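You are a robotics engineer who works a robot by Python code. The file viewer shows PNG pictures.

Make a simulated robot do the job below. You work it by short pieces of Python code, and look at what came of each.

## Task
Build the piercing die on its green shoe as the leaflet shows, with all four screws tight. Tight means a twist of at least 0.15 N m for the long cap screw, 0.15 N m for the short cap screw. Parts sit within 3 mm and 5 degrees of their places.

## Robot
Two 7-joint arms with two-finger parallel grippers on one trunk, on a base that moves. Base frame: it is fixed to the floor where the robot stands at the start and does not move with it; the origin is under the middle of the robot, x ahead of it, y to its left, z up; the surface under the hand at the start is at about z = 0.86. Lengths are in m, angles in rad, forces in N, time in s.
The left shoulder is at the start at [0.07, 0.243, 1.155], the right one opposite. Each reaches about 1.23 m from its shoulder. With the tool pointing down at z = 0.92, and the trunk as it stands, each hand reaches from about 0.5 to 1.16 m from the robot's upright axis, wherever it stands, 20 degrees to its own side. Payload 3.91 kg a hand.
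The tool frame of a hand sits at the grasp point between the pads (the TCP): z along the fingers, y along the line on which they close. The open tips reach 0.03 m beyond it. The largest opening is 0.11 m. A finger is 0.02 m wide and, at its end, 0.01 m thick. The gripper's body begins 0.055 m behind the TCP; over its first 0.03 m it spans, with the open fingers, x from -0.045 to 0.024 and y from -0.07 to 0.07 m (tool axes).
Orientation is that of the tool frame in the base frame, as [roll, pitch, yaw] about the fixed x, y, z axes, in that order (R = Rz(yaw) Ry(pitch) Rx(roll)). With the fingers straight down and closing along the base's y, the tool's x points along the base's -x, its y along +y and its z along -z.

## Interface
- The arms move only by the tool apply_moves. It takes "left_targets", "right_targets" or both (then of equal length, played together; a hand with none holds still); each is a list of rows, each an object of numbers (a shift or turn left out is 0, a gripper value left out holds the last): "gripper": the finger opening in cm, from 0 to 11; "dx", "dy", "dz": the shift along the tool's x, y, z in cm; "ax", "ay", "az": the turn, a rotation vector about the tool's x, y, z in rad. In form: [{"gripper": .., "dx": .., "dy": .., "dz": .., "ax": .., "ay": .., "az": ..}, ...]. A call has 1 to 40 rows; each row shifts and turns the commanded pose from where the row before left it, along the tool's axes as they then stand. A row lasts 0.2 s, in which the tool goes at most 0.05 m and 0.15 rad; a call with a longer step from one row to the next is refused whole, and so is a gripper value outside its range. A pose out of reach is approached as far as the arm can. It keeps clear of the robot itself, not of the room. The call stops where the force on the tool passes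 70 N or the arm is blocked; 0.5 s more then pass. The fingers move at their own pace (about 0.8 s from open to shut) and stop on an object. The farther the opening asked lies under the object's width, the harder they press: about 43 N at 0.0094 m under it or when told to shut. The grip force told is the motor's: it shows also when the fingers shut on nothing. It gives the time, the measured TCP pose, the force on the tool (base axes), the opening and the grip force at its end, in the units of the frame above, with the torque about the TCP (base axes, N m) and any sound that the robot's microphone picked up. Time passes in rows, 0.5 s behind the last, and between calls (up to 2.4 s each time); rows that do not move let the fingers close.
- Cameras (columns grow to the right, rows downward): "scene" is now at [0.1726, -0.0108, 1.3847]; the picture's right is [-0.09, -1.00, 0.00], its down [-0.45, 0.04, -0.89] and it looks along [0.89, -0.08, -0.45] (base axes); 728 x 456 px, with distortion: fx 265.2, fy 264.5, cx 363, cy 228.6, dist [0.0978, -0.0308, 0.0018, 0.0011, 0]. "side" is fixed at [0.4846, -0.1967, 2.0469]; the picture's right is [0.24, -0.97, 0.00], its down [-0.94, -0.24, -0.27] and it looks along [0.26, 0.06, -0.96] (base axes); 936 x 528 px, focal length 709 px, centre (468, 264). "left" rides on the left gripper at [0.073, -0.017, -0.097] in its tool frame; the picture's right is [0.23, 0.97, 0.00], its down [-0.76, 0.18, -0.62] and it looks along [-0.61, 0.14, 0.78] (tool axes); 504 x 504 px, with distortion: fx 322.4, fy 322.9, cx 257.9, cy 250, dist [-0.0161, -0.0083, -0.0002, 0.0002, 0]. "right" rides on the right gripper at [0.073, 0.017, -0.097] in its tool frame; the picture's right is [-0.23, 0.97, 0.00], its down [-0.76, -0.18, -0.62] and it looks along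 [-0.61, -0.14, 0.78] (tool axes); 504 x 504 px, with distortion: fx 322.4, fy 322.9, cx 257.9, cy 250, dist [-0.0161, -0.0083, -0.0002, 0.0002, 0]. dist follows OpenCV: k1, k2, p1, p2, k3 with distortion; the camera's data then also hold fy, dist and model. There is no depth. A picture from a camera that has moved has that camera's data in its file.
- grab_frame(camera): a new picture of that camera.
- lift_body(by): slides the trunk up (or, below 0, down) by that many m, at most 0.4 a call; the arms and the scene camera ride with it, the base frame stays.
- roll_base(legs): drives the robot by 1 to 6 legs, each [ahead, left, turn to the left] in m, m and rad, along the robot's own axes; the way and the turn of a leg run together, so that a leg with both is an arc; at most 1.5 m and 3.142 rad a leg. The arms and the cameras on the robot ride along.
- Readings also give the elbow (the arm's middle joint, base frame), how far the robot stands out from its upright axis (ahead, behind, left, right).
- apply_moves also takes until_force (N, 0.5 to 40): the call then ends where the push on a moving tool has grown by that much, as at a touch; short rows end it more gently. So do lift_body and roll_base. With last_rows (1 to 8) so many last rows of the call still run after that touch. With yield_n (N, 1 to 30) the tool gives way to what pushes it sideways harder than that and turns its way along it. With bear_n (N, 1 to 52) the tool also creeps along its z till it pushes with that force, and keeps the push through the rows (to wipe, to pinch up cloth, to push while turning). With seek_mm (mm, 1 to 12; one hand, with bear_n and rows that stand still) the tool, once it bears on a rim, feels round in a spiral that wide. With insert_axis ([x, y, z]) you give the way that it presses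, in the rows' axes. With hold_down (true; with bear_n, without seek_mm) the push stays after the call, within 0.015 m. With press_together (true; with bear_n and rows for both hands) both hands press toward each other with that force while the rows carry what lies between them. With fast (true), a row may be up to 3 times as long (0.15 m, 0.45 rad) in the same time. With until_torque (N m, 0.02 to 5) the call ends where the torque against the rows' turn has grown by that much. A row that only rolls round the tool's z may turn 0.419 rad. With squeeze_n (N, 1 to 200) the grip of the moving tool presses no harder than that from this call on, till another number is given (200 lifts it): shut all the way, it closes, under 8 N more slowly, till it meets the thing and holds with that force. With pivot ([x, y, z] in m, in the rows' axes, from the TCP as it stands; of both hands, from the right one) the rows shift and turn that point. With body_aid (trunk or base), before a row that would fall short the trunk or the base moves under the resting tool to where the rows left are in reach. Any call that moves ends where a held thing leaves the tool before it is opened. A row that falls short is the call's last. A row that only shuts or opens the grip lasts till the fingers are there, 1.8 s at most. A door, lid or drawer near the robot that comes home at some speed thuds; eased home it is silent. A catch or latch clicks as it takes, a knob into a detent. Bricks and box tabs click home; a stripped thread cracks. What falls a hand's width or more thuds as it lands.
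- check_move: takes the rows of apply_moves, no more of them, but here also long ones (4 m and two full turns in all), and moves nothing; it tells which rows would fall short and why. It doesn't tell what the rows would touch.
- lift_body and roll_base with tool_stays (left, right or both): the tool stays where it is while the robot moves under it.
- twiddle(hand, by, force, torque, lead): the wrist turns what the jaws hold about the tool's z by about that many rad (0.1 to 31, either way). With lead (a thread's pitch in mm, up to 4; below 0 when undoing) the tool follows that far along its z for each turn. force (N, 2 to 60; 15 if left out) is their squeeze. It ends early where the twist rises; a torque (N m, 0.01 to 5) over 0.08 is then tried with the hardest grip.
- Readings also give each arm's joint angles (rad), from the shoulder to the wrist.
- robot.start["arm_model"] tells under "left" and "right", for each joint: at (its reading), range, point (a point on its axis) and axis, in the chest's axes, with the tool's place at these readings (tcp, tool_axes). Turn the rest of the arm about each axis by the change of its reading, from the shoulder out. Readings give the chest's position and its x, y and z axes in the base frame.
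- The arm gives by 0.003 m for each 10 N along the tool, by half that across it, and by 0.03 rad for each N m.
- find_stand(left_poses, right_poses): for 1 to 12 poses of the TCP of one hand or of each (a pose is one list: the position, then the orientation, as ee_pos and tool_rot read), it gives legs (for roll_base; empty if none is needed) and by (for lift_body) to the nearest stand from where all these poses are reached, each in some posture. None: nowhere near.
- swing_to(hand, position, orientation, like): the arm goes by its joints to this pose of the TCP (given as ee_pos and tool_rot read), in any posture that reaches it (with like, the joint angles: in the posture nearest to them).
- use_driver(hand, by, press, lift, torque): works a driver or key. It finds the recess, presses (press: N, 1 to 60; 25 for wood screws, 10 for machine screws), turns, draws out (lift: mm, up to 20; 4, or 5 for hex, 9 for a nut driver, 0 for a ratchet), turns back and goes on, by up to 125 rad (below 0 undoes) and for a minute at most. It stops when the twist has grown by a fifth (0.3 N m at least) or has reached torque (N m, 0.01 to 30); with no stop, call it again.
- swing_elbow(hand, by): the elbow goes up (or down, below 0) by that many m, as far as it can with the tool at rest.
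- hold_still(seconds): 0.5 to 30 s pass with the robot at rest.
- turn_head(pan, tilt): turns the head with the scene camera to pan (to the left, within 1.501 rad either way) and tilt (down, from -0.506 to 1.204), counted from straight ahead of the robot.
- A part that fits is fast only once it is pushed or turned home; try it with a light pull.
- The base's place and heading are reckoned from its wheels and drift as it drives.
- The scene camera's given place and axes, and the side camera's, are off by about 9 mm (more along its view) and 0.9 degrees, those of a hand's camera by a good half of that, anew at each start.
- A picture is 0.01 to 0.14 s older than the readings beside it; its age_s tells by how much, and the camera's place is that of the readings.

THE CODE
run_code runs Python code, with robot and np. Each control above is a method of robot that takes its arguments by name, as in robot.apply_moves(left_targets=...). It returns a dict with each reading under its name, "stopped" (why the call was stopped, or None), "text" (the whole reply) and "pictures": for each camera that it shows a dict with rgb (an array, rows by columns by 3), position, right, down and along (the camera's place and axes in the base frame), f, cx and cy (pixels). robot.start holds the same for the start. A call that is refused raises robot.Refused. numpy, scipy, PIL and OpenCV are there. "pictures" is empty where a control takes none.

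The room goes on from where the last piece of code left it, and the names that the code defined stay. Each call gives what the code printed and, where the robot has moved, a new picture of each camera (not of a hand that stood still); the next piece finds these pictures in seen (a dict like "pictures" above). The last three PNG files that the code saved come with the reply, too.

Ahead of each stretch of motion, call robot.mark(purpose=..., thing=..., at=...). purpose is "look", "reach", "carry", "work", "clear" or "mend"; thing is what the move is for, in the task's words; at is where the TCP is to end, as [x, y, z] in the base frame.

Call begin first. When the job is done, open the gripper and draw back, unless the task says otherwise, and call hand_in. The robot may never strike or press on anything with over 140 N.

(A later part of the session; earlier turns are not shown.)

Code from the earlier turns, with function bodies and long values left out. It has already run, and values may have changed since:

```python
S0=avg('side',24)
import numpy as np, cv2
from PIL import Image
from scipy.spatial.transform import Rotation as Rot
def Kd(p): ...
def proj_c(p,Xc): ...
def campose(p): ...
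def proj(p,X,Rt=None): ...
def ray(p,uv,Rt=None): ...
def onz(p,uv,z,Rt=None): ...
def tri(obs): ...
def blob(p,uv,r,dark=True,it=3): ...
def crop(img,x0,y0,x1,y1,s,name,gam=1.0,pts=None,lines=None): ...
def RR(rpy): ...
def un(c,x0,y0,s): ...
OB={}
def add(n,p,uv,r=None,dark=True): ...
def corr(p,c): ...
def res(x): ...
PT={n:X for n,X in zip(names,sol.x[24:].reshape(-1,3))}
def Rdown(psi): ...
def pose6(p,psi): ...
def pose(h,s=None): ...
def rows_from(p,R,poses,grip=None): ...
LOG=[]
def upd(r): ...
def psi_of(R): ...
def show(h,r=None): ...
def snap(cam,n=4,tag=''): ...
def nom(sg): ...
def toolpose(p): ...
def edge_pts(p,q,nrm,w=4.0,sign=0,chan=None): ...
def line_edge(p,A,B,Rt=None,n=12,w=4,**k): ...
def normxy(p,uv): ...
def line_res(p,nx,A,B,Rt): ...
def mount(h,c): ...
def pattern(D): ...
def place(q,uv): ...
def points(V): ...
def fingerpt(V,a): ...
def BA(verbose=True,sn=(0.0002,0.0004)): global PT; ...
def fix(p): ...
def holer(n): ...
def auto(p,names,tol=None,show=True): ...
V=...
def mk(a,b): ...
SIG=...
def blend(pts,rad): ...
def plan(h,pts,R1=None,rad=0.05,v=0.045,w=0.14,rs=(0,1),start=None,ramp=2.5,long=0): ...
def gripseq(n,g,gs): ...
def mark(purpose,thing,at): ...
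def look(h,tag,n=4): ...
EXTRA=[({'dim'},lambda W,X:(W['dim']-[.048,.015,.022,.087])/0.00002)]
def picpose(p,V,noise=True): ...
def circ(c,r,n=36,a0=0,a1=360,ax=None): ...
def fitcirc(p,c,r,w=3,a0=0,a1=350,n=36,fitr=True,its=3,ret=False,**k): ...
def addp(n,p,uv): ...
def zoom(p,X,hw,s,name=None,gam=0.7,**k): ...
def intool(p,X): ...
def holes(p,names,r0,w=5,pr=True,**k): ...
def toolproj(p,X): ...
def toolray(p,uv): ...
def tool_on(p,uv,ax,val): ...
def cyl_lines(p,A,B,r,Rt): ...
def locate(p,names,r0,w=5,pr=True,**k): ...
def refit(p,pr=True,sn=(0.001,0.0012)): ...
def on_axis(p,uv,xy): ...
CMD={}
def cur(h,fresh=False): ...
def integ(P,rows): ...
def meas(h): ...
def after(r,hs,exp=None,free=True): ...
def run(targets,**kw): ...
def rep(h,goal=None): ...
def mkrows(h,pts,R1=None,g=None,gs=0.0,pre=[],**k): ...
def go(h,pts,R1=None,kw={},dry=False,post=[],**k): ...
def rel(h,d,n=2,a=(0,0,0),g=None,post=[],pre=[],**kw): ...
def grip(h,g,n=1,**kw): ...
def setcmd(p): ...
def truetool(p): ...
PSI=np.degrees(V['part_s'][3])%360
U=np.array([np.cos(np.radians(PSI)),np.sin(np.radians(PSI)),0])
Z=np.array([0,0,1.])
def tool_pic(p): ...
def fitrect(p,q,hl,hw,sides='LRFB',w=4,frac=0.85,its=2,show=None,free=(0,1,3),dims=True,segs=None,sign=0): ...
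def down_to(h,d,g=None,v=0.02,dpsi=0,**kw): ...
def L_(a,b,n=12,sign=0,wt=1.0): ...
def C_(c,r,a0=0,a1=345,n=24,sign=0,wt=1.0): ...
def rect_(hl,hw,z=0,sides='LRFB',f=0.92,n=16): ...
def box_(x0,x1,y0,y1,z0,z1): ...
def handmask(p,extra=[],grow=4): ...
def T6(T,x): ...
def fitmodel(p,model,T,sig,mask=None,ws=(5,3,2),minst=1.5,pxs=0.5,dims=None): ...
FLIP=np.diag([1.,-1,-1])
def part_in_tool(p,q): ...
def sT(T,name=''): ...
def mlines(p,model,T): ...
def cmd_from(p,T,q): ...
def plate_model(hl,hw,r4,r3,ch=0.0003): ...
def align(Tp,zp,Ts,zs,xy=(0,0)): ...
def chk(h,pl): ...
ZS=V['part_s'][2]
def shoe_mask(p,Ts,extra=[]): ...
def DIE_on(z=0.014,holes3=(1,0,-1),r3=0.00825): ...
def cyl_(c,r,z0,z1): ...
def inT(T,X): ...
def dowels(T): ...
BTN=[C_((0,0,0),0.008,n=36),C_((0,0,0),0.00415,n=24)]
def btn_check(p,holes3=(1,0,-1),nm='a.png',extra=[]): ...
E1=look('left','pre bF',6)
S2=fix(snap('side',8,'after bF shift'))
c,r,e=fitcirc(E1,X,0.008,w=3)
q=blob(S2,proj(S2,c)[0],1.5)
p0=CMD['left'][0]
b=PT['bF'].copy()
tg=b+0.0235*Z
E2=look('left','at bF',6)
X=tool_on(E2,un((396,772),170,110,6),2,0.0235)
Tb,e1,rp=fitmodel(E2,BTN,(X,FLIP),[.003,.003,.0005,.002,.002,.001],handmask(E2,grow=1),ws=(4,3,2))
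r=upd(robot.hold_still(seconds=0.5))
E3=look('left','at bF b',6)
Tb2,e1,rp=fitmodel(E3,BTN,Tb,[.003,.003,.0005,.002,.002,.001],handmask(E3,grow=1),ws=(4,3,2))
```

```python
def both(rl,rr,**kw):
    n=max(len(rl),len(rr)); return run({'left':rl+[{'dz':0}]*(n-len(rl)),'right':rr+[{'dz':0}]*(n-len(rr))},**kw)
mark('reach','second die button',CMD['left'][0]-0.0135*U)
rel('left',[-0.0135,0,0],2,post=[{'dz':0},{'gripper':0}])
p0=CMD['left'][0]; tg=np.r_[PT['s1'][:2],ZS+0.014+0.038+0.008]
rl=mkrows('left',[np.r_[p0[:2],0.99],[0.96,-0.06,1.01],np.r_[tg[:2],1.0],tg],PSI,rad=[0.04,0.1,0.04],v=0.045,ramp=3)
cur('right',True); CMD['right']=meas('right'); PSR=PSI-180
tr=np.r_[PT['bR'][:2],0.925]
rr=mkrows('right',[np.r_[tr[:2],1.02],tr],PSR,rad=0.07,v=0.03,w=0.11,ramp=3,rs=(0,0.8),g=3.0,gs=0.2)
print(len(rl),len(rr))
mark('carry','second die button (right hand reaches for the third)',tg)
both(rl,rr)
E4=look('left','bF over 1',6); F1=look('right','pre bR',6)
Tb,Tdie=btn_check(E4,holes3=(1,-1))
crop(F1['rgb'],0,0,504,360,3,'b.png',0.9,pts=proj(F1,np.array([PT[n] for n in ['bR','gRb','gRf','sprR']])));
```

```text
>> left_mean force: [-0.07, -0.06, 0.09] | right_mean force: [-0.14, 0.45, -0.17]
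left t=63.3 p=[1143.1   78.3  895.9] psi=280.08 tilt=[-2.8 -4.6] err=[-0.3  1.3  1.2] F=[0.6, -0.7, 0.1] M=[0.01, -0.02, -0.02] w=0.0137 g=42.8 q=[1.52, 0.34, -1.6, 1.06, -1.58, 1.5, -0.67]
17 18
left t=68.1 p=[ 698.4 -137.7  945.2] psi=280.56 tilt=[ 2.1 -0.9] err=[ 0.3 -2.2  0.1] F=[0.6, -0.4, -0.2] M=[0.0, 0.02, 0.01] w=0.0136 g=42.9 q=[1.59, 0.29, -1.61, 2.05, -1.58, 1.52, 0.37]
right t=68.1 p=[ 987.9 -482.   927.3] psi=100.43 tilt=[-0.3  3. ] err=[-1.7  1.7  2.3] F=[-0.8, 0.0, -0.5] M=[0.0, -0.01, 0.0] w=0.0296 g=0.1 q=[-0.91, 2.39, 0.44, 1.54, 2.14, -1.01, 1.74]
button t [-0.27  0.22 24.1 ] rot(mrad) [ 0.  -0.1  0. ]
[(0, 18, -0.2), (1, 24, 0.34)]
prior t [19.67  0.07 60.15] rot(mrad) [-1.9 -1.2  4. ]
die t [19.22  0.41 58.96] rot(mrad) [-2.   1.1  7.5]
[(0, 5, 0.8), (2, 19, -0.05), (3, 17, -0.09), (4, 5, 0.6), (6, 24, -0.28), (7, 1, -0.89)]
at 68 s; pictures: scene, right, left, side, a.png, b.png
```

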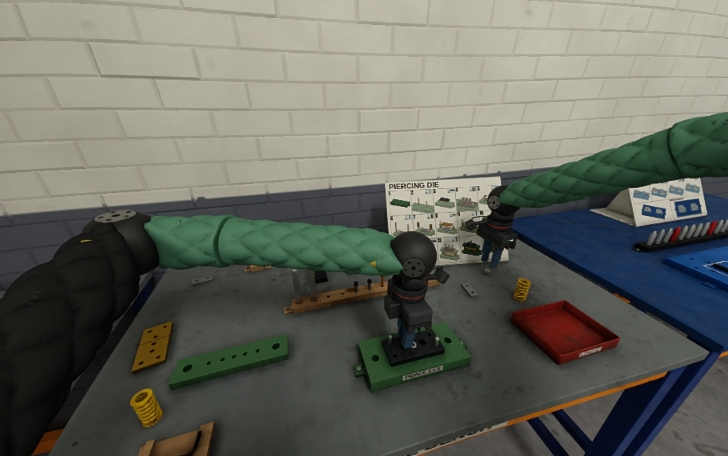

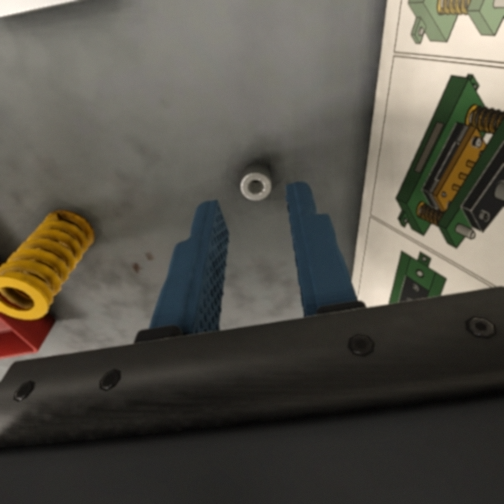

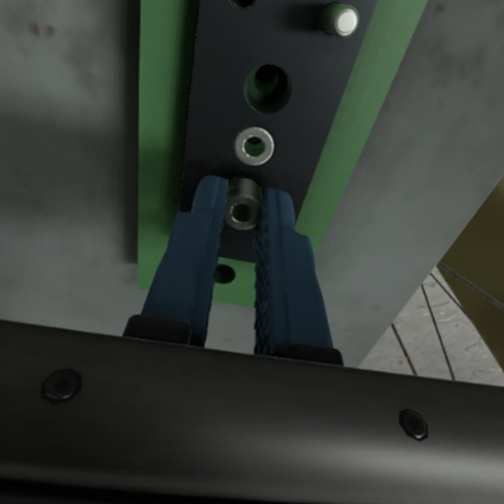

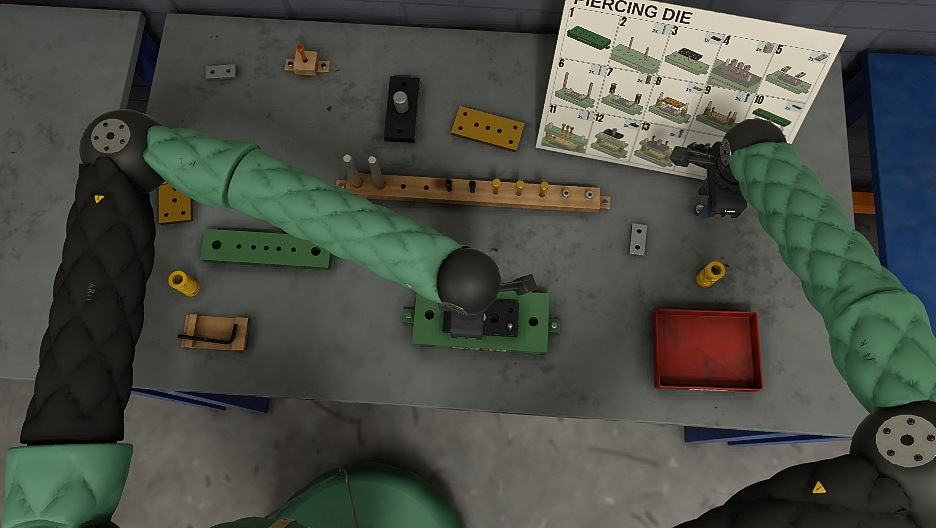

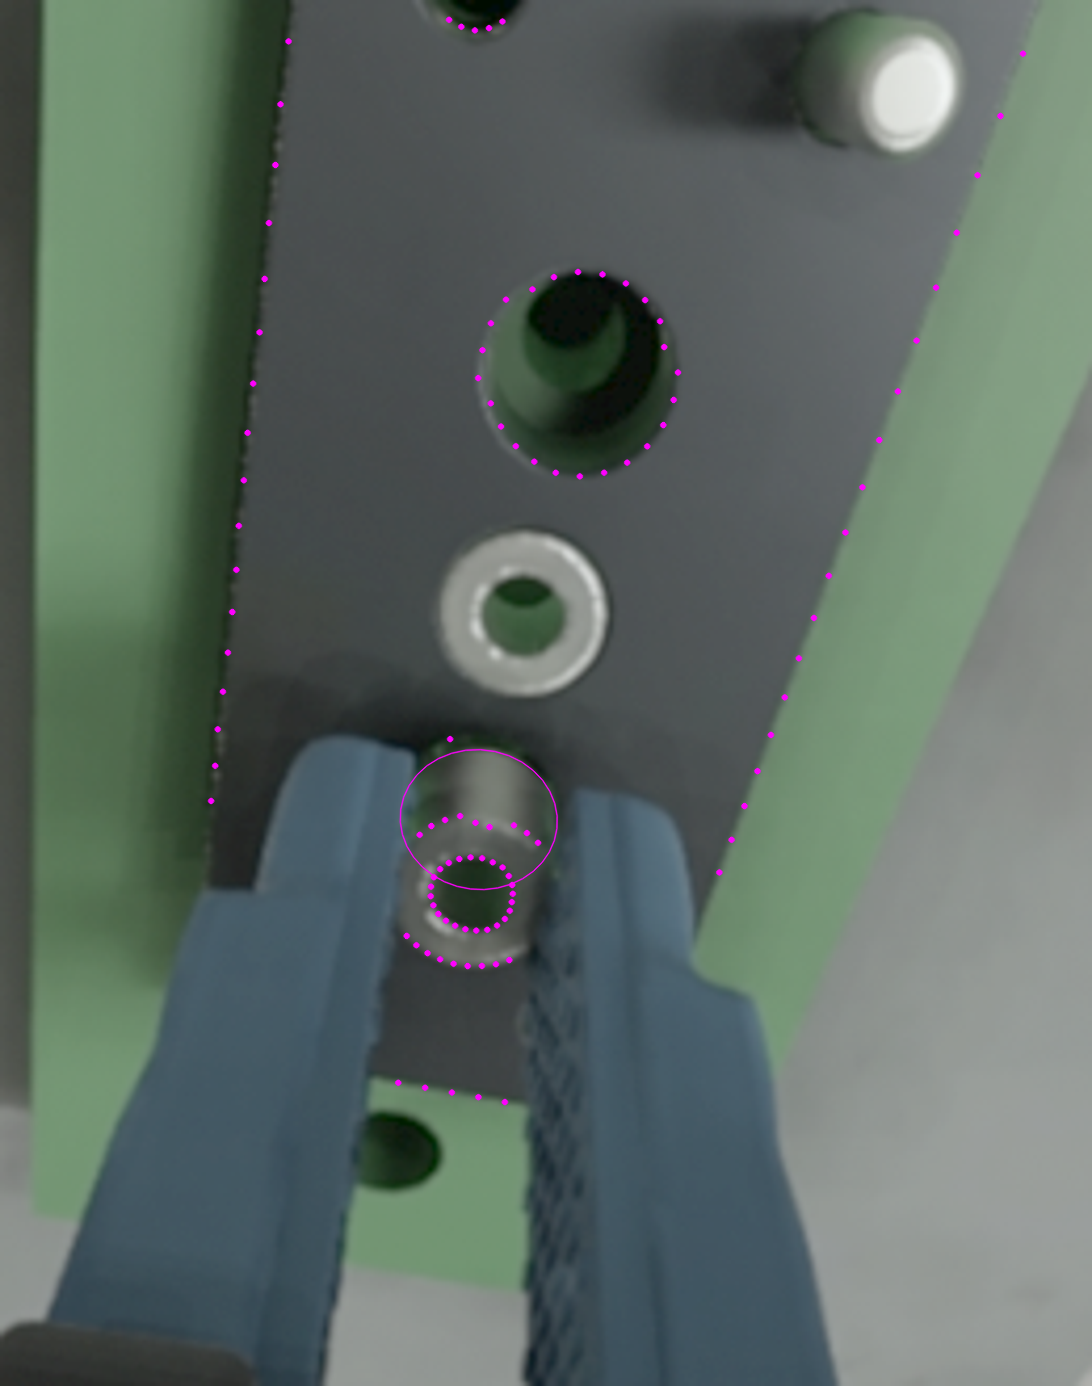

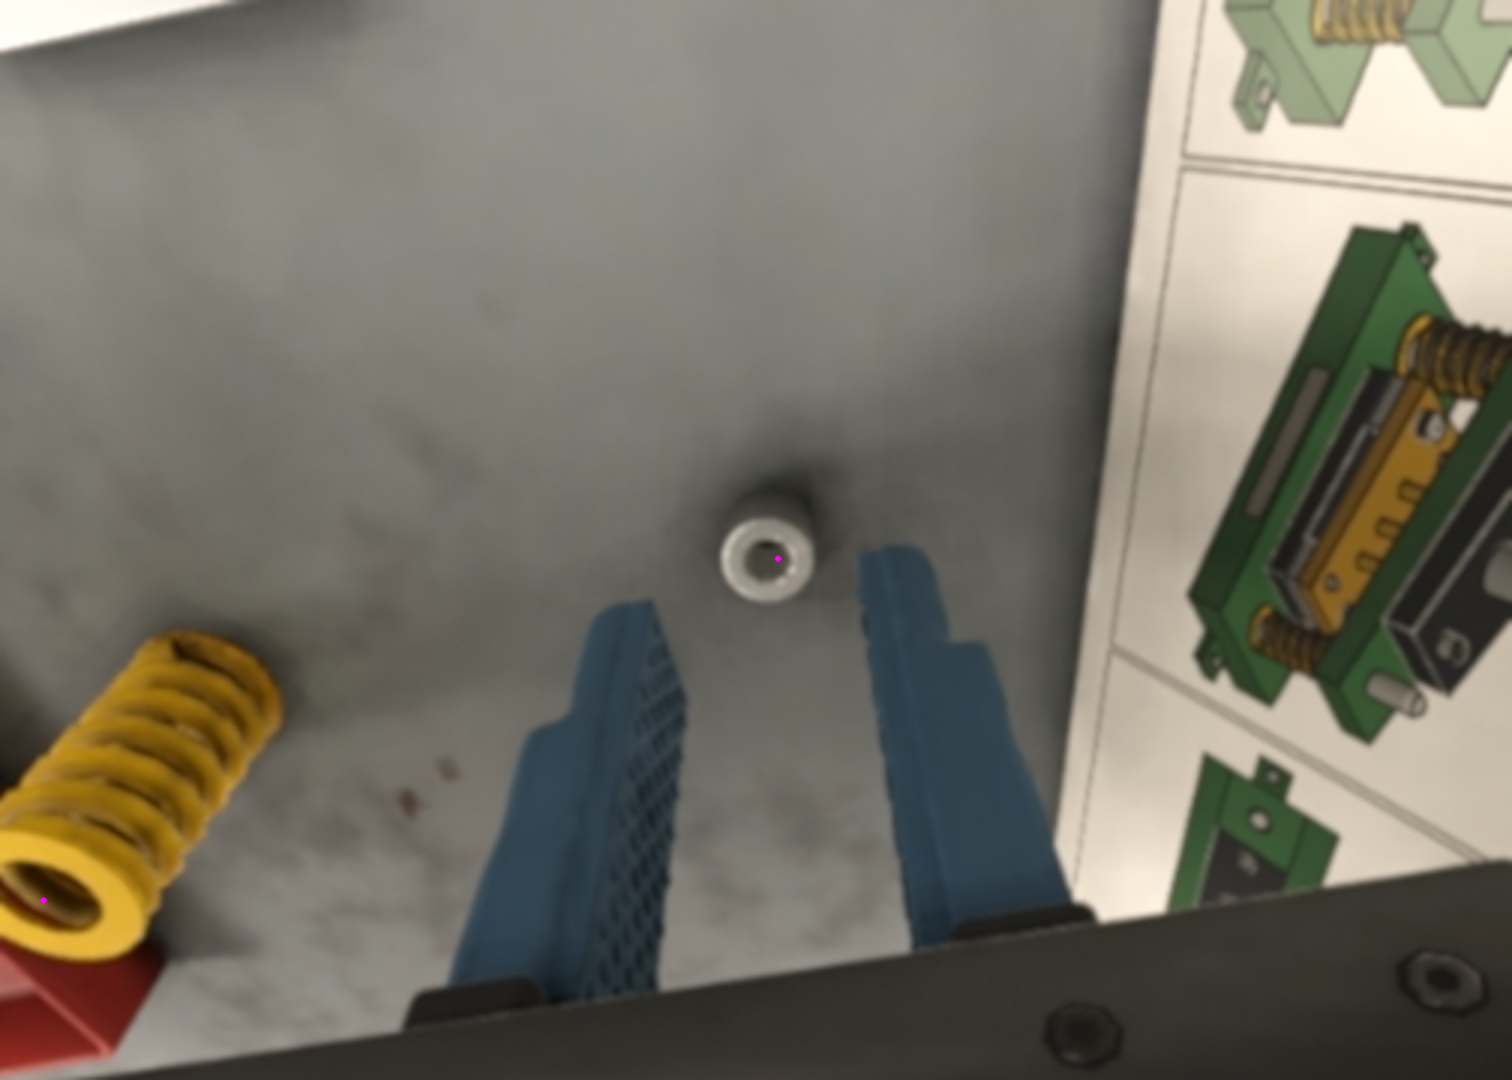

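```python
BTN_IN=lambda u:[C_((u,0,0.014),0.008,wt=0.7),C_((u,0,0.014),0.00415,wt=0.7)]
Tb,Tdie=btn_check(E4,holes3=(1,),extra=BTN_IN(0)); cmd_from(E4,Tdie,V['part_s'])
d,rz=align(Tb,-0.014,Tdie,0.014,xy=(-0.022,0))
X=onz(F1,un((767,560),0,0,3),PT['bR'][2]); c,r,e=fitcirc(F1,X,0.008,w=3); print(c,r,e); addp('bR',F1,proj(F1,c)[0])
X=onz(F1,un((53,893),0,0,3),PT['sprR'][2]); c,r,e=fitcirc(F1,X,0.009,w=3); print('spring',c,r,e); addp('sprR',F1,proj(F1,c)[0])
EXTRA.append(({'pt_bR'},lambda W,X:np.array([(W['pt_bR'][2]-0.871)/0.0007])))
BA(0,sn=(0.001,0.0012)); refit(F1); setcmd(F1); print(V['mright'],V['oright'],PT['bR'],PT['sprR'])
dr=intool(F1,PT['bR']); print(dr)
rl=[dict(dx=d[0]*100-0.03,dy=d[1]*100,dz=0.25),dict(dz=d[2]*100-0.25-0.2)]
p0,R0=cur('right'); e=p0+R0@(dr-[0,0,0.024]); m=p0+R0@np.array([dr[0],dr[1],0.015])
rr=mkrows('right',[m,e],None,rad=0.008,v=0.02,ramp=2)
mark('carry','second die button (right hand reaches for the third)',np.r_[PT['s1'][:2],ZS+0.054])
both(rl,rr)
E5=look('left','bF close',6); F2=look('right','at bR',6)
Tb,Tdie=btn_check(E5,holes3=(1,),extra=BTN_IN(0)); d,rz=align(Tb,-0.014,Tdie,0.014,xy=(-0.022,0))
Tr,e1,rp=fitmodel(F2,BTN,(np.array([0,0,0.024]),FLIP),[.003,.003,.0005,.002,.002,.001],handmask(F2,grow=1),ws=(6,3,2)); sT(Tr,'right button'); print(rp)
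crop(F2['rgb'],180,110,340,290,6,'b.png',0.8,pts=e1,lines=[toolproj(F2,inT(Tr,circ([0,0,-0.014],0.008)))]);
```

```text
button t [-0.27  0.22 24.1 ] rot(mrad) [ 0.  -0.1  0. ]
[(0, 18, -0.2), (1, 24, 0.34)]
prior t [19.67  0.07 60.15] rot(mrad) [-1.9 -1.2  4. ]
die t [19.04  0.44 58.86] rot(mrad) [-1.3  0.5  6.6]
[(0, 5, 1.09), (2, 19, 0.1), (3, 17, -0.18), (4, 5, 1.28), (6, 24, -0.04), (7, 24, -0.25), (8, 24, 0.37)]
cmd fix [ 0.65 -2.01 -1.19] tilt [1.2 0.7] psi 280.70
shift [-2.7   0.05  6.77] turn [-1.3  0.6  6.6]
[ 0.9877 -0.484   0.87  ] 0.008128021848302245 0.058802797028006934
spring [ 0.8693 -0.5138  0.9174] 0.008234553222958544 0.10248850675847479
pic 36 shift [ 0.49  0.16  0.13 -0.01 -0.13 -0.03] res {'sprR': [-0.1, -0.0], 'bR': [0.1, 0.0]}
cmd fix [-0.26  1.31  1.65]
[-0.0001 -0.0012 -0.002   0.0046  0.0072  0.0041] [ 0.0006 -0.0003  0.0028] [ 0.9885 -0.4833  0.871 ] [ 0.8688 -0.5146  0.9164]
[-0.0017 -0.0005  0.0565]
left t=69.1 p=[ 697.2 -133.6  940.7] psi=280.58 tilt=[ 1.6 -0.8] err=[-1.1  1.8  1.6] F=[0.3, -0.1, 0.3] M=[-0.01, -0.03, 0.0] w=0.0136 g=42.7 q=[1.59, 0.3, -1.62, 2.06, -1.59, 1.52, 0.37]
right t=69.1 p=[ 988.2 -484.8  894.4] psi=100.51 tilt=[-2.7  0.2] err=[-0.4 -1.3 -0.7] F=[-0.1, 0.3, 0.0] M=[0.0, 0.0, -0.01] w=0.0296 g=0.0 q=[-0.96, 2.4, 0.44, 1.53, 2.13, -0.97, 1.74]
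button t [-0.12  0.2  23.93] rot(mrad) [ 0.  -0.3 -0. ]
[(0, 18, -0.27), (1, 24, 0.32)]
prior t [23.84 -0.28 55.76] rot(mrad) [-1.4 -1.   4.7]
die t [23.24  0.91 54.56] rot(mrad) [-0.7  0.5  8.3]
[(0, 4, 1.13), (2, 19, 0.08), (3, 17, -0.35), (6, 24, -0.06), (7, 24, -0.18), (8, 24, 0.4)]
shift [1.36 0.51 2.64] turn [-0.7  0.7  8.3]
right button t [ 0.89 -1.08 23.57] rot(mrad) [-0.1 -0.2  0. ]
[(0, 36, -0.14), (1, 24, 0.15)]
at 69 s; pictures: scene, right, left, side, a.png, b.png
```

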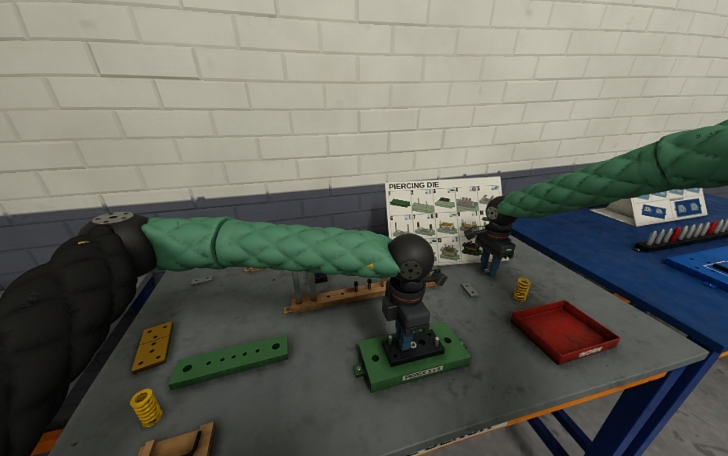

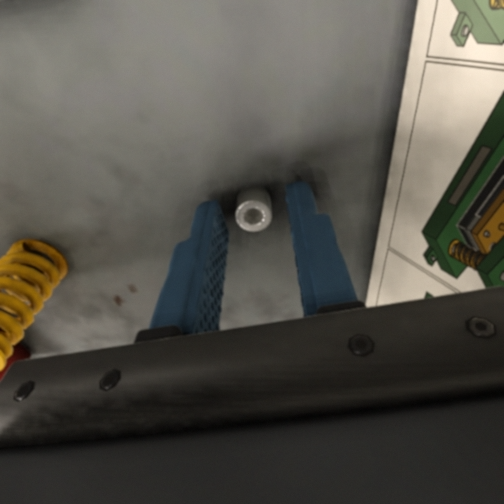

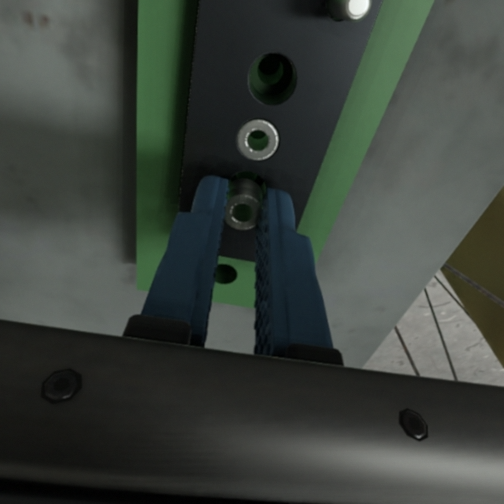

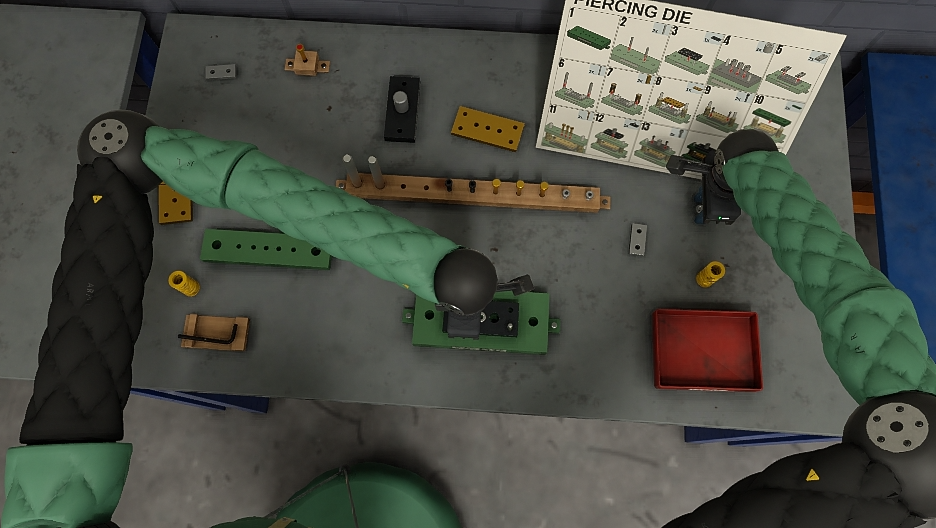

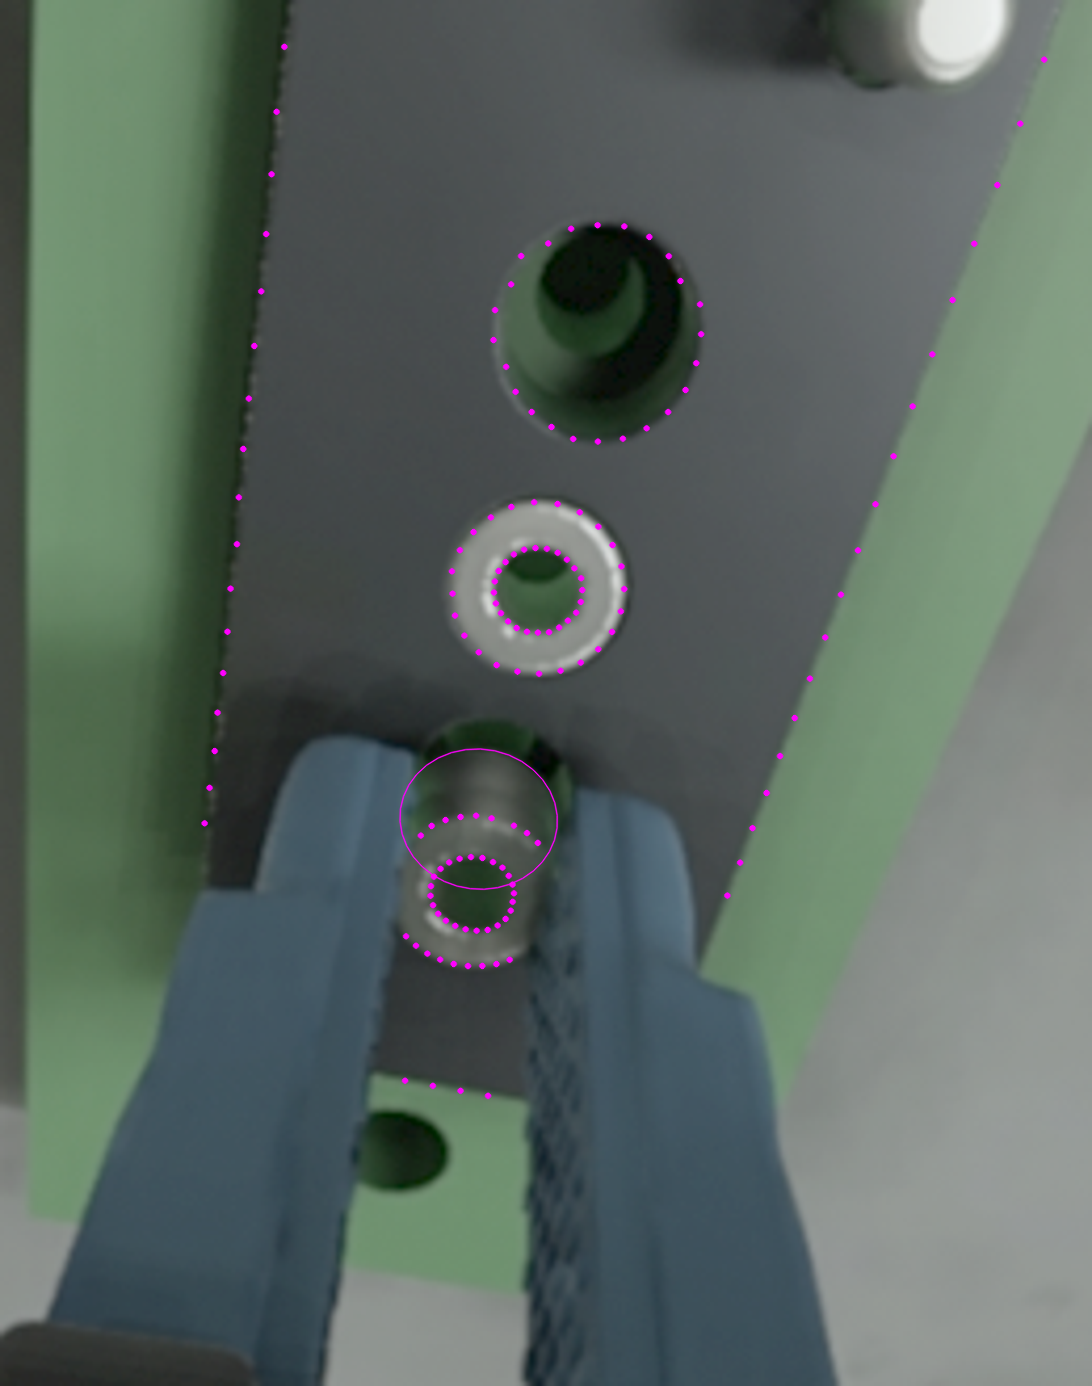

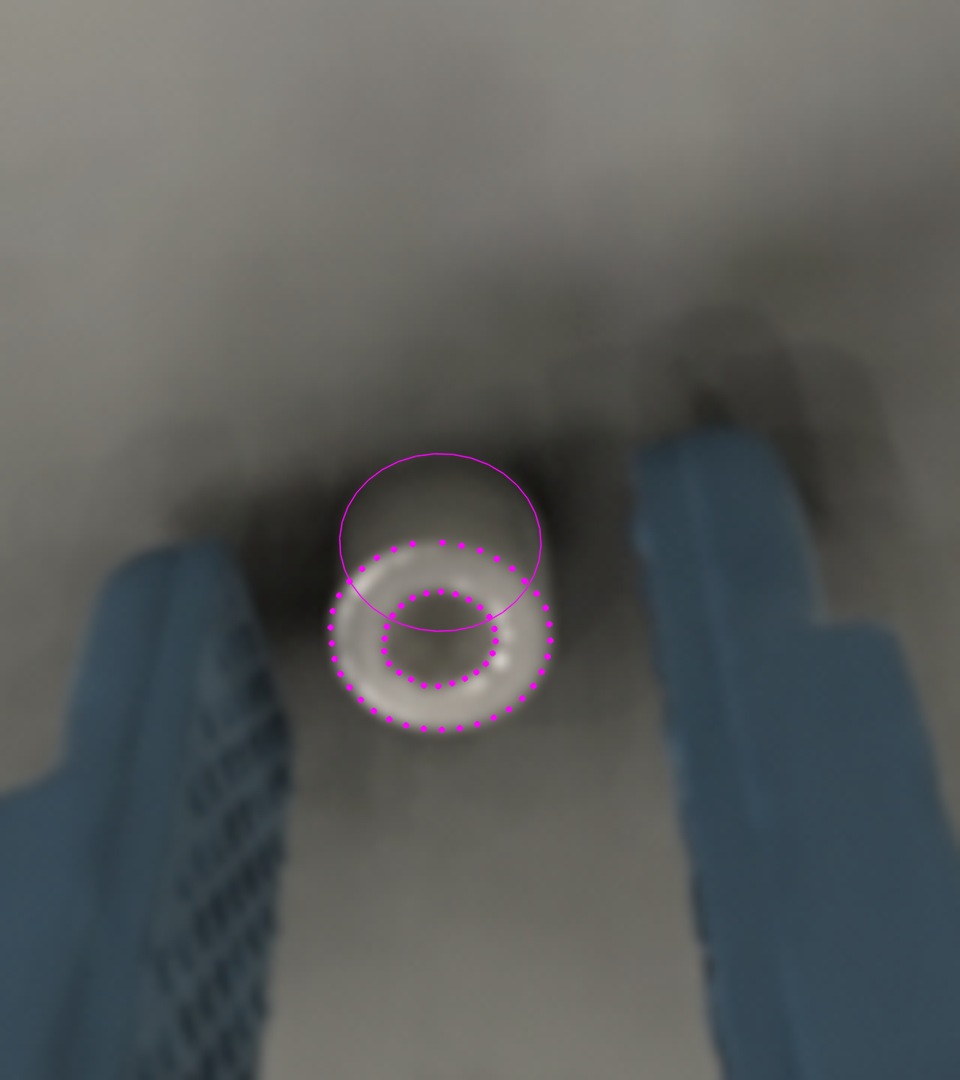

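```python
cmd_from(E5,Tdie,V['part_s'])
both([dict(dx=0.095,dy=0.035,dz=0.08)],[dict(dx=0.05,dy=-0.1,dz=-0.03),{'gripper':0}])
E6=look('left','bF close2',6)
Tb,Tdie=btn_check(E6,holes3=(1,),extra=BTN_IN(0)); d,rz=align(Tb,-0.014,Tdie,0.014,xy=(-0.022,0)); cmd_from(E6,Tdie,V['part_s'])
if abs(d[0]-0.0003)<0.0006 and abs(d[1])<0.0006:
    mark('work','second die button',np.r_[PT['s1'][:2],ZS+0.046])
    r=rel('left',[0,0,d[2]+0.0055],3,pre=[dict(dx=(d[0]-0.0003)*70,dy=(d[1]-0.0001)*70,dz=0.05)],until_force=6)
    E7=look('left','bF in',6); Tb,Tdie=btn_check(E7,holes3=(1,),extra=BTN_IN(0)); d,rz=align(Tb,-0.014,Tdie,0.014,xy=(-0.022,0))
```

```text
cmd fix [0.28 1.19 0.23] tilt [0.6 0.6] psi 280.78
left t=70.2 p=[ 697.7 -133.2  938.9] psi=280.51 tilt=[ 2.  -1.1] err=[-0.7  1.9  0.1] F=[1.2, 0.3, 0.1] M=[0.02, 0.03, 0.0] w=0.0136 g=42.6 q=[1.59, 0.3, -1.62, 2.06, -1.59, 1.52, 0.37]
right t=70.2 p=[ 986.6 -485.5  894.8] psi=99.98 tilt=[-5.2  2.4] err=[-0.8 -2.2 -0.5] F=[-0.4, -0.1, -0.3] M=[-0.03, -0.01, 0.01] w=0.0142 g=43.3 q=[-0.96, 2.4, 0.43, 1.53, 2.13, -0.97, 1.74]
button t [-0.12  0.21 23.93] rot(mrad) [ 0.  -0.2 -0. ]
[(0, 18, -0.26), (1, 24, 0.31)]
prior t [24.13  0.21 53.93] rot(mrad) [-1.8 -1.4  3.5]
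die t [22.42  0.9  53.62] rot(mrad) [-1.1  0.   8.1]
[(0, 4, 1.19), (2, 19, 0.06), (3, 16, -0.23), (6, 24, -0.09), (7, 24, -0.14), (8, 24, 0.39)]
shift [0.54 0.49 1.7 ] turn [-1.1  0.3  8.1]
cmd fix [ 0.36  0.02 -0.16] tilt [1.1 0.2] psi 280.77
  >> stopped in row 4 (left hand): the force on the tool changed by as much as was asked; the commanded pose now lies on the row's line, as far along as the tool got
left t=71.5 p=[ 697.4 -134.7  937.8] psi=280.62 tilt=[2.2 0.1] err=[-1.   0.4  6.9] F=[-0.4, -0.6, 1.8] M=[0.02, 0.01, 0.02] w=0.0136 g=43.2 q=[1.58, 0.3, -1.62, 2.06, -1.59, 1.52, 0.37]
button t [ 0.03  0.16 23.74] rot(mrad) [ 0.  -0.4 -0. ]
[(0, 18, -0.52), (1, 24, 0.26)]
prior t [22.83 -0.3  52.88] rot(mrad) [-2.2 -0.3  5.4]
die t [22.89  0.54 51.07] rot(mrad) [-1.5  1.1  8.7]
[(0, 4, 1.09), (2, 19, 0.08), (3, 16, -0.31), (6, 24, -0.03), (7, 24, -0.2), (8, 24, 0.36)]
shift [ 0.86  0.17 -0.65] turn [-1.5  1.6  8.7]
at 72 s; pictures: scene, right, left, side, a.png
```

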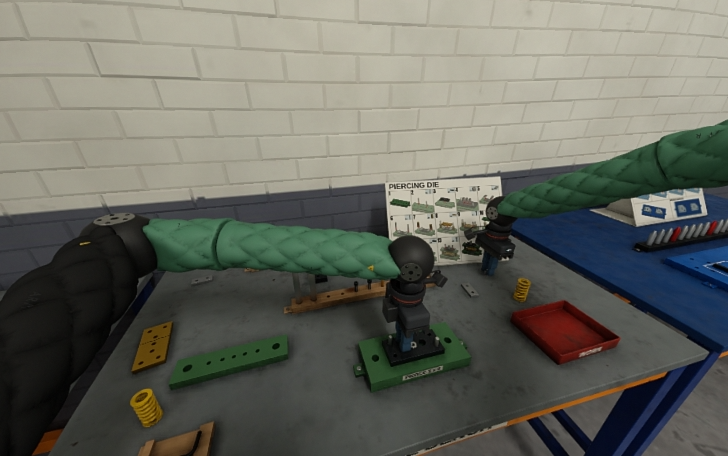

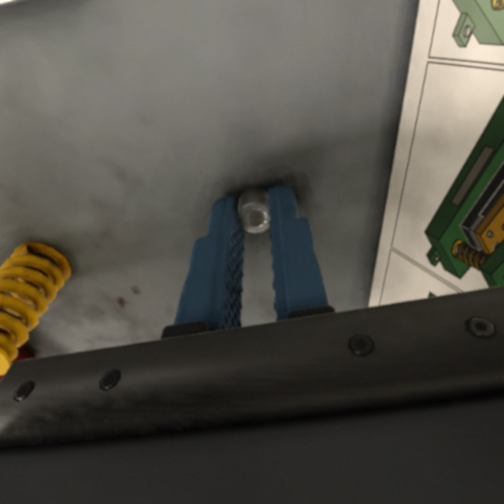

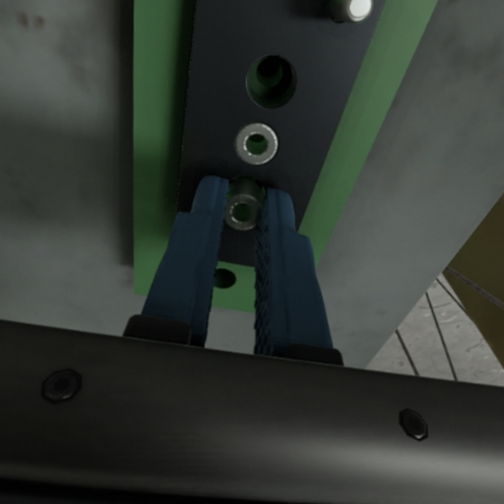

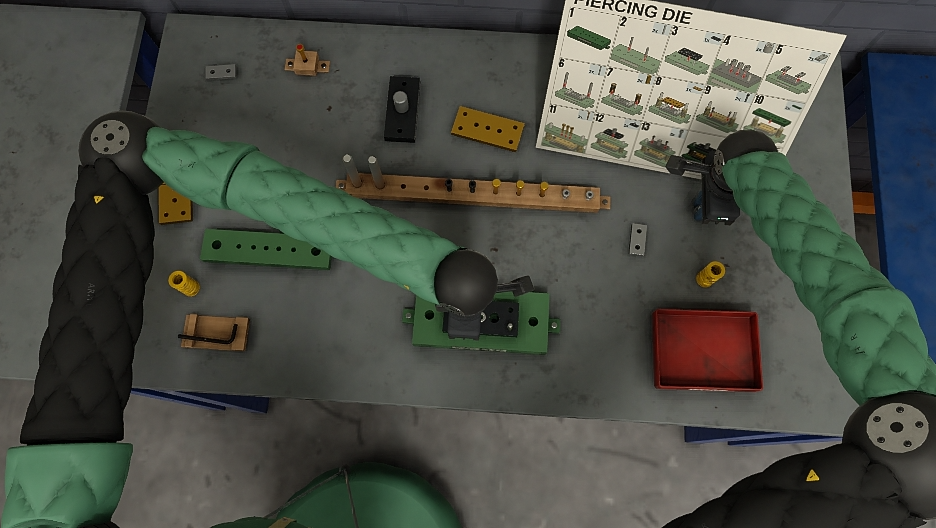

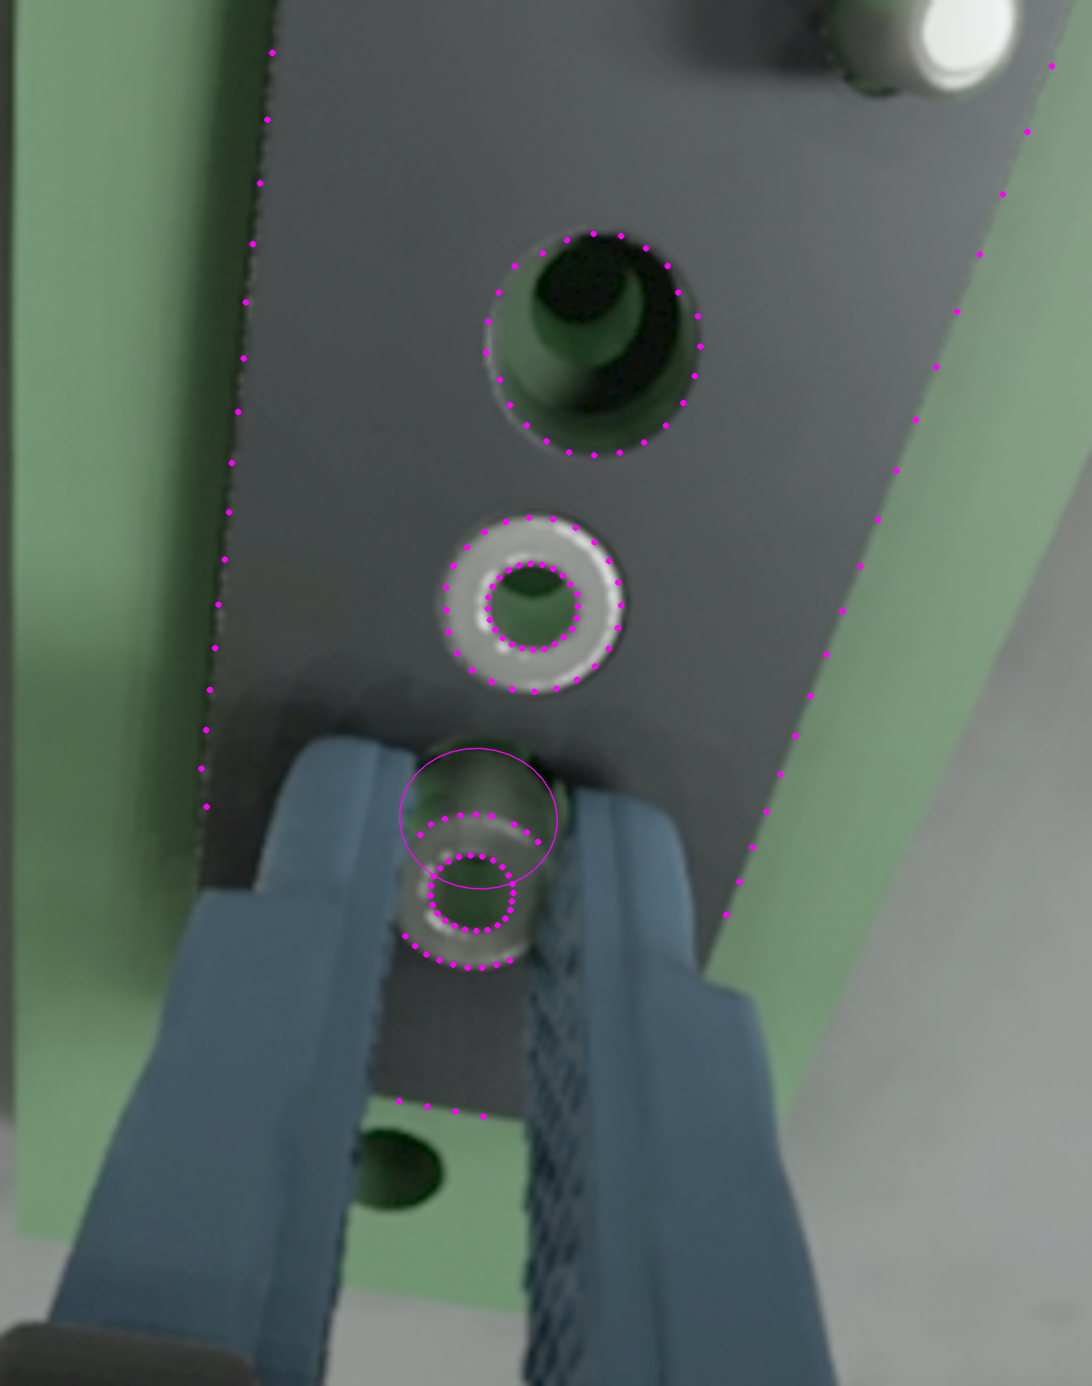

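```python
cmd_from(E7,Tdie,V['part_s'])
r=run({'left':[{'dz':0}]*2},bear_n=8,seek_mm=2)
E8=look('left','bF in 3',6); Tb,Tdie=btn_check(E8,holes3=(1,),extra=BTN_IN(0)); d,rz=align(Tb,-0.014,Tdie,0.014,xy=(-0.022,0)); cmd_from(E8,Tdie,V['part_s'])
if d[2]<-0.004:
    mark('clear','second die button',CMD['left'][0])
    run({'left':[{'dz':-0.1,'gripper':2.2},{'gripper':2.2}]})
    E9=look('left','bF released',6)
    crop(E9['rgb'],170,90,330,290,5,'a.png',0.55);
```

```text
cmd fix [-0.22  0.56 -1.78] tilt [1.3 1.4] psi 280.80
  >> left_mean force: [-0.33, -0.38, 6.36] | right_mean force: [0.03, 0.03, -0.06] | the left tool went since the first touch: [0.001, -0.0014, -0.0061] | stopped in row 2 (left hand): it sank and bears again, or is held from two sides; the commanded pose is now the measured one
left t=75.8 p=[ 698.2 -135.8  930.8] psi=280.63 tilt=[ 0.  -0.9] err=[ 0.1 -1.2 -5.2] F=[-0.7, -1.3, 2.4] M=[0.01, 0.03, -0.01] w=0.0137 g=42.9 q=[1.58, 0.3, -1.63, 2.05, -1.6, 1.52, 0.37]
button t [ 0.3   0.22 23.37] rot(mrad) [ 0.  -0.6 -0. ]
[(0, 18, -0.95), (1, 24, -0.1)]
prior t [21.57  0.23 45.89] rot(mrad) [ 0.1 -0.8  5.6]
die t [21.63  0.12 45.11] rot(mrad) [ 1.6  1.2 12.1]
[(0, 5, 1.15), (2, 19, 0.28), (3, 15, -0.55), (6, 24, -0.01), (7, 24, -0.14), (8, 24, 0.49)]
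shift [-0.68 -0.35 -6.23] turn [ 1.5  1.7 12.1]
cmd fix [-0.18 -0.07 -0.74] tilt [-1.8  0.9] psi 281.00
left t=76.5 p=[ 698.5 -135.5  931.4] psi=280.63 tilt=[-1.3 -0. ] err=[0.4 0.4 0.3] F=[-0.5, 0.4, 0.2] M=[0.02, 0.01, -0.01] w=0.0215 g=0.2 q=[1.58, 0.3, -1.63, 2.05, -1.6, 1.52, 0.37]
at 77 s; pictures: scene, left, side, a.png
```

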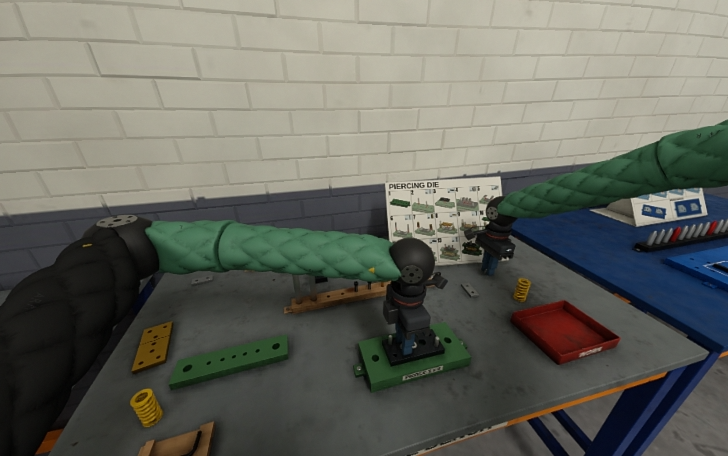

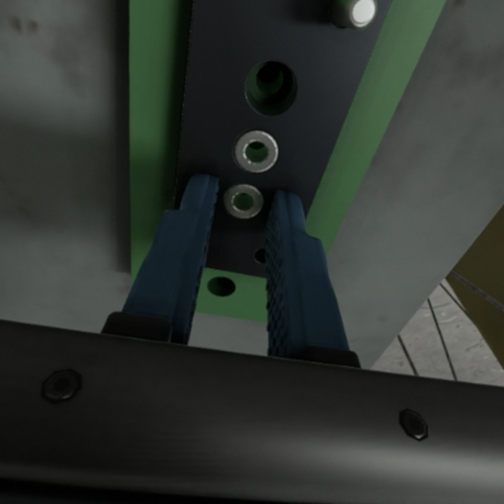

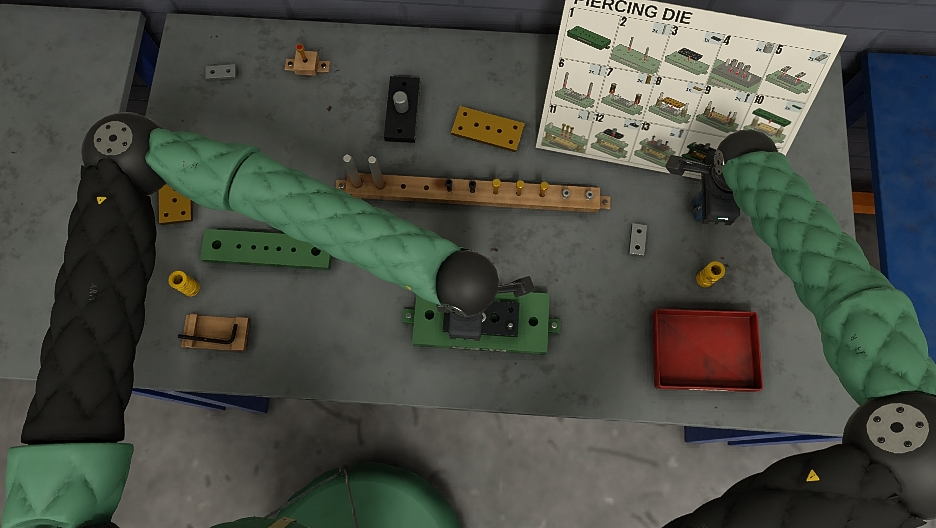

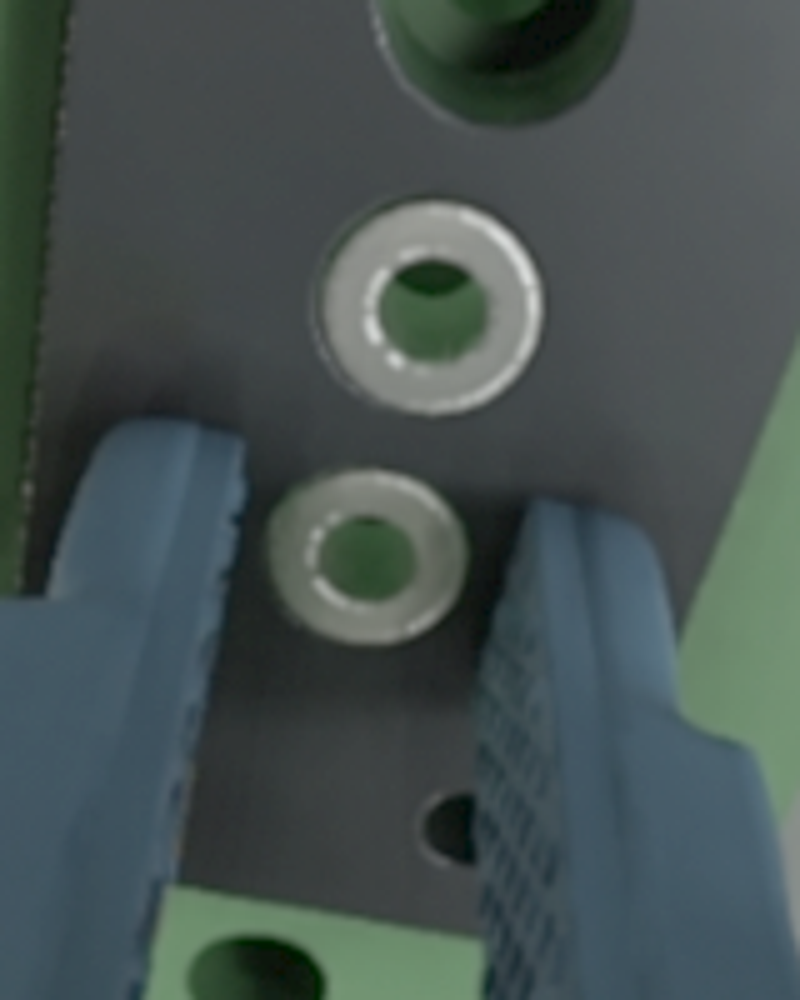

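```python
SET=[{'dz':0}]*2
p0=CMD['left'][0]; q=V['part_gL']; tl=np.r_[q[:2],0.93]; psl=(np.degrees(q[3])-90)%360; print(psl)
rl=mkrows('left',[np.r_[p0[:2],1.01],[0.83,0.17,1.05],np.r_[tl[:2],1.0],tl],psl,rad=[0.045,0.1,0.05],v=0.047,ramp=3,g=7.2,gs=0.35,rs=(0.12,0.9))
p0=CMD['right'][0]; tr=np.r_[PT['s3'][:2],ZS+0.014+0.038+0.007]
rr=mkrows('right',[np.r_[p0[:2],0.99],np.r_[tr[:2],1.0],tr],PSR,rad=0.045,v=0.034,ramp=3)
print(len(rl),len(rr))
print(robot.check_move(left_targets=(rl+SET*4)[:max(len(rl),len(rr))],right_targets=(rr+SET*4)[:max(len(rl),len(rr))])['text'])
mark('carry','third die button (left hand reaches for the strip guide)',tr)
both(rl,rr+SET)
G1=look('left','pre gL',6); F3=look('right','bR over 3',6)
def btn_check(p,holes3=(1,0,-1),nm='a.png',extra=[],z=0.024):
    Tb,e1,rp=fitmodel(p,BTN,(np.array([0,0,z]),FLIP),[.002,.001,.0004,.002,.002,.001],handmask(p,grow=1),ws=(4,2.5,2)); sT(Tb,'button'); print(rp)
    T0=part_in_tool(p,V['part_s'])
    Tdie,e2,rp=fitmodel(p,DIE_on(holes3=holes3)+extra,T0,[.002,.002,.002,.002,.002,.006],handmask(p,dowels(T0)+[inT(Tb,cyl_((0,0),0.008,0,-0.014))],2),ws=(7,4,2.5,2)); sT(T0,'prior'); sT(Tdie,'die'); print(rp)
    crop(p['rgb'],130,0,390,330,4.2,nm,0.55,pts=np.vstack([e1,e2]),lines=[toolproj(p,inT(Tb,circ([0,0,-0.014],0.008)))])
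    return Tb,Tdie
def sT(T,name=''):
    R=T[1]@FLIP
    if R[0,0]<0: R=R@np.diag([-1.,-1,1])
    print(name,'t',np.round(T[0]*1000,2),'rot(mrad)',np.round(Rot.from_matrix(R).as_rotvec()*1000,1))
Tb,Tdie=btn_check(F3,holes3=(1,),extra=BTN_IN(0)+BTN_IN(-0.022),z=0.0238); d,rz=align(Tb,-0.014,Tdie,0.014,xy=(0.022,0))
crop(G1['rgb'],100,40,400,320,4,'b.png',0.7,pts=proj(G1,np.array([PT[n] for n in ['gLl','gLr']])));
```

```text
198.47988620354863
20 19
every row is in reach
left t=81.7 p=[1044.1  433.   930.1] psi=198.43 tilt=[ 4.8 -2. ] err=[-0.1 -0.7  0.1] F=[-0.6, -0.3, -0.4] M=[0.0, -0.02, 0.0] w=0.0715 g=0.1 q=[1.51, 0.9, -1.52, 1.41, -1.61, 1.56, -2.31]
right t=81.7 p=[ 707.1 -178.7  943.5] psi=100.02 tilt=[-3.3  1.1] err=[ 1.1 -0.  -0.6] F=[-0.3, -0.3, -0.8] M=[-0.02, -0.01, 0.0] w=0.0142 g=43.2 q=[-0.82, 2.46, 0.66, 2.32, 1.78, -0.93, 2.7]
button t [-0.37 -0.54 23.81] rot(mrad) [-0.  -0.1  0. ]
[(0, 15, -0.26), (1, 24, 0.38)]
prior t [22.13 -1.05 58.57] rot(mrad) [-3.1 -1.7 -5. ]
die t [22.27 -3.08 59.31] rot(mrad) [-3.3 -0.4 -0.7]
[(0, 1, -0.55), (1, 3, 0.16), (2, 21, -0.03), (3, 20, -1.2), (5, 24, 0.03), (6, 9, -0.75), (7, 24, -0.1), (8, 24, 0.48), (9, 24, 0.27), (10, 24, 0.21)]
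shift [ 0.65 -2.57  7.49] turn [  -0.7    5.2 3140.8]
at 82 s; pictures: scene, right, left, side, a.png, b.png
```

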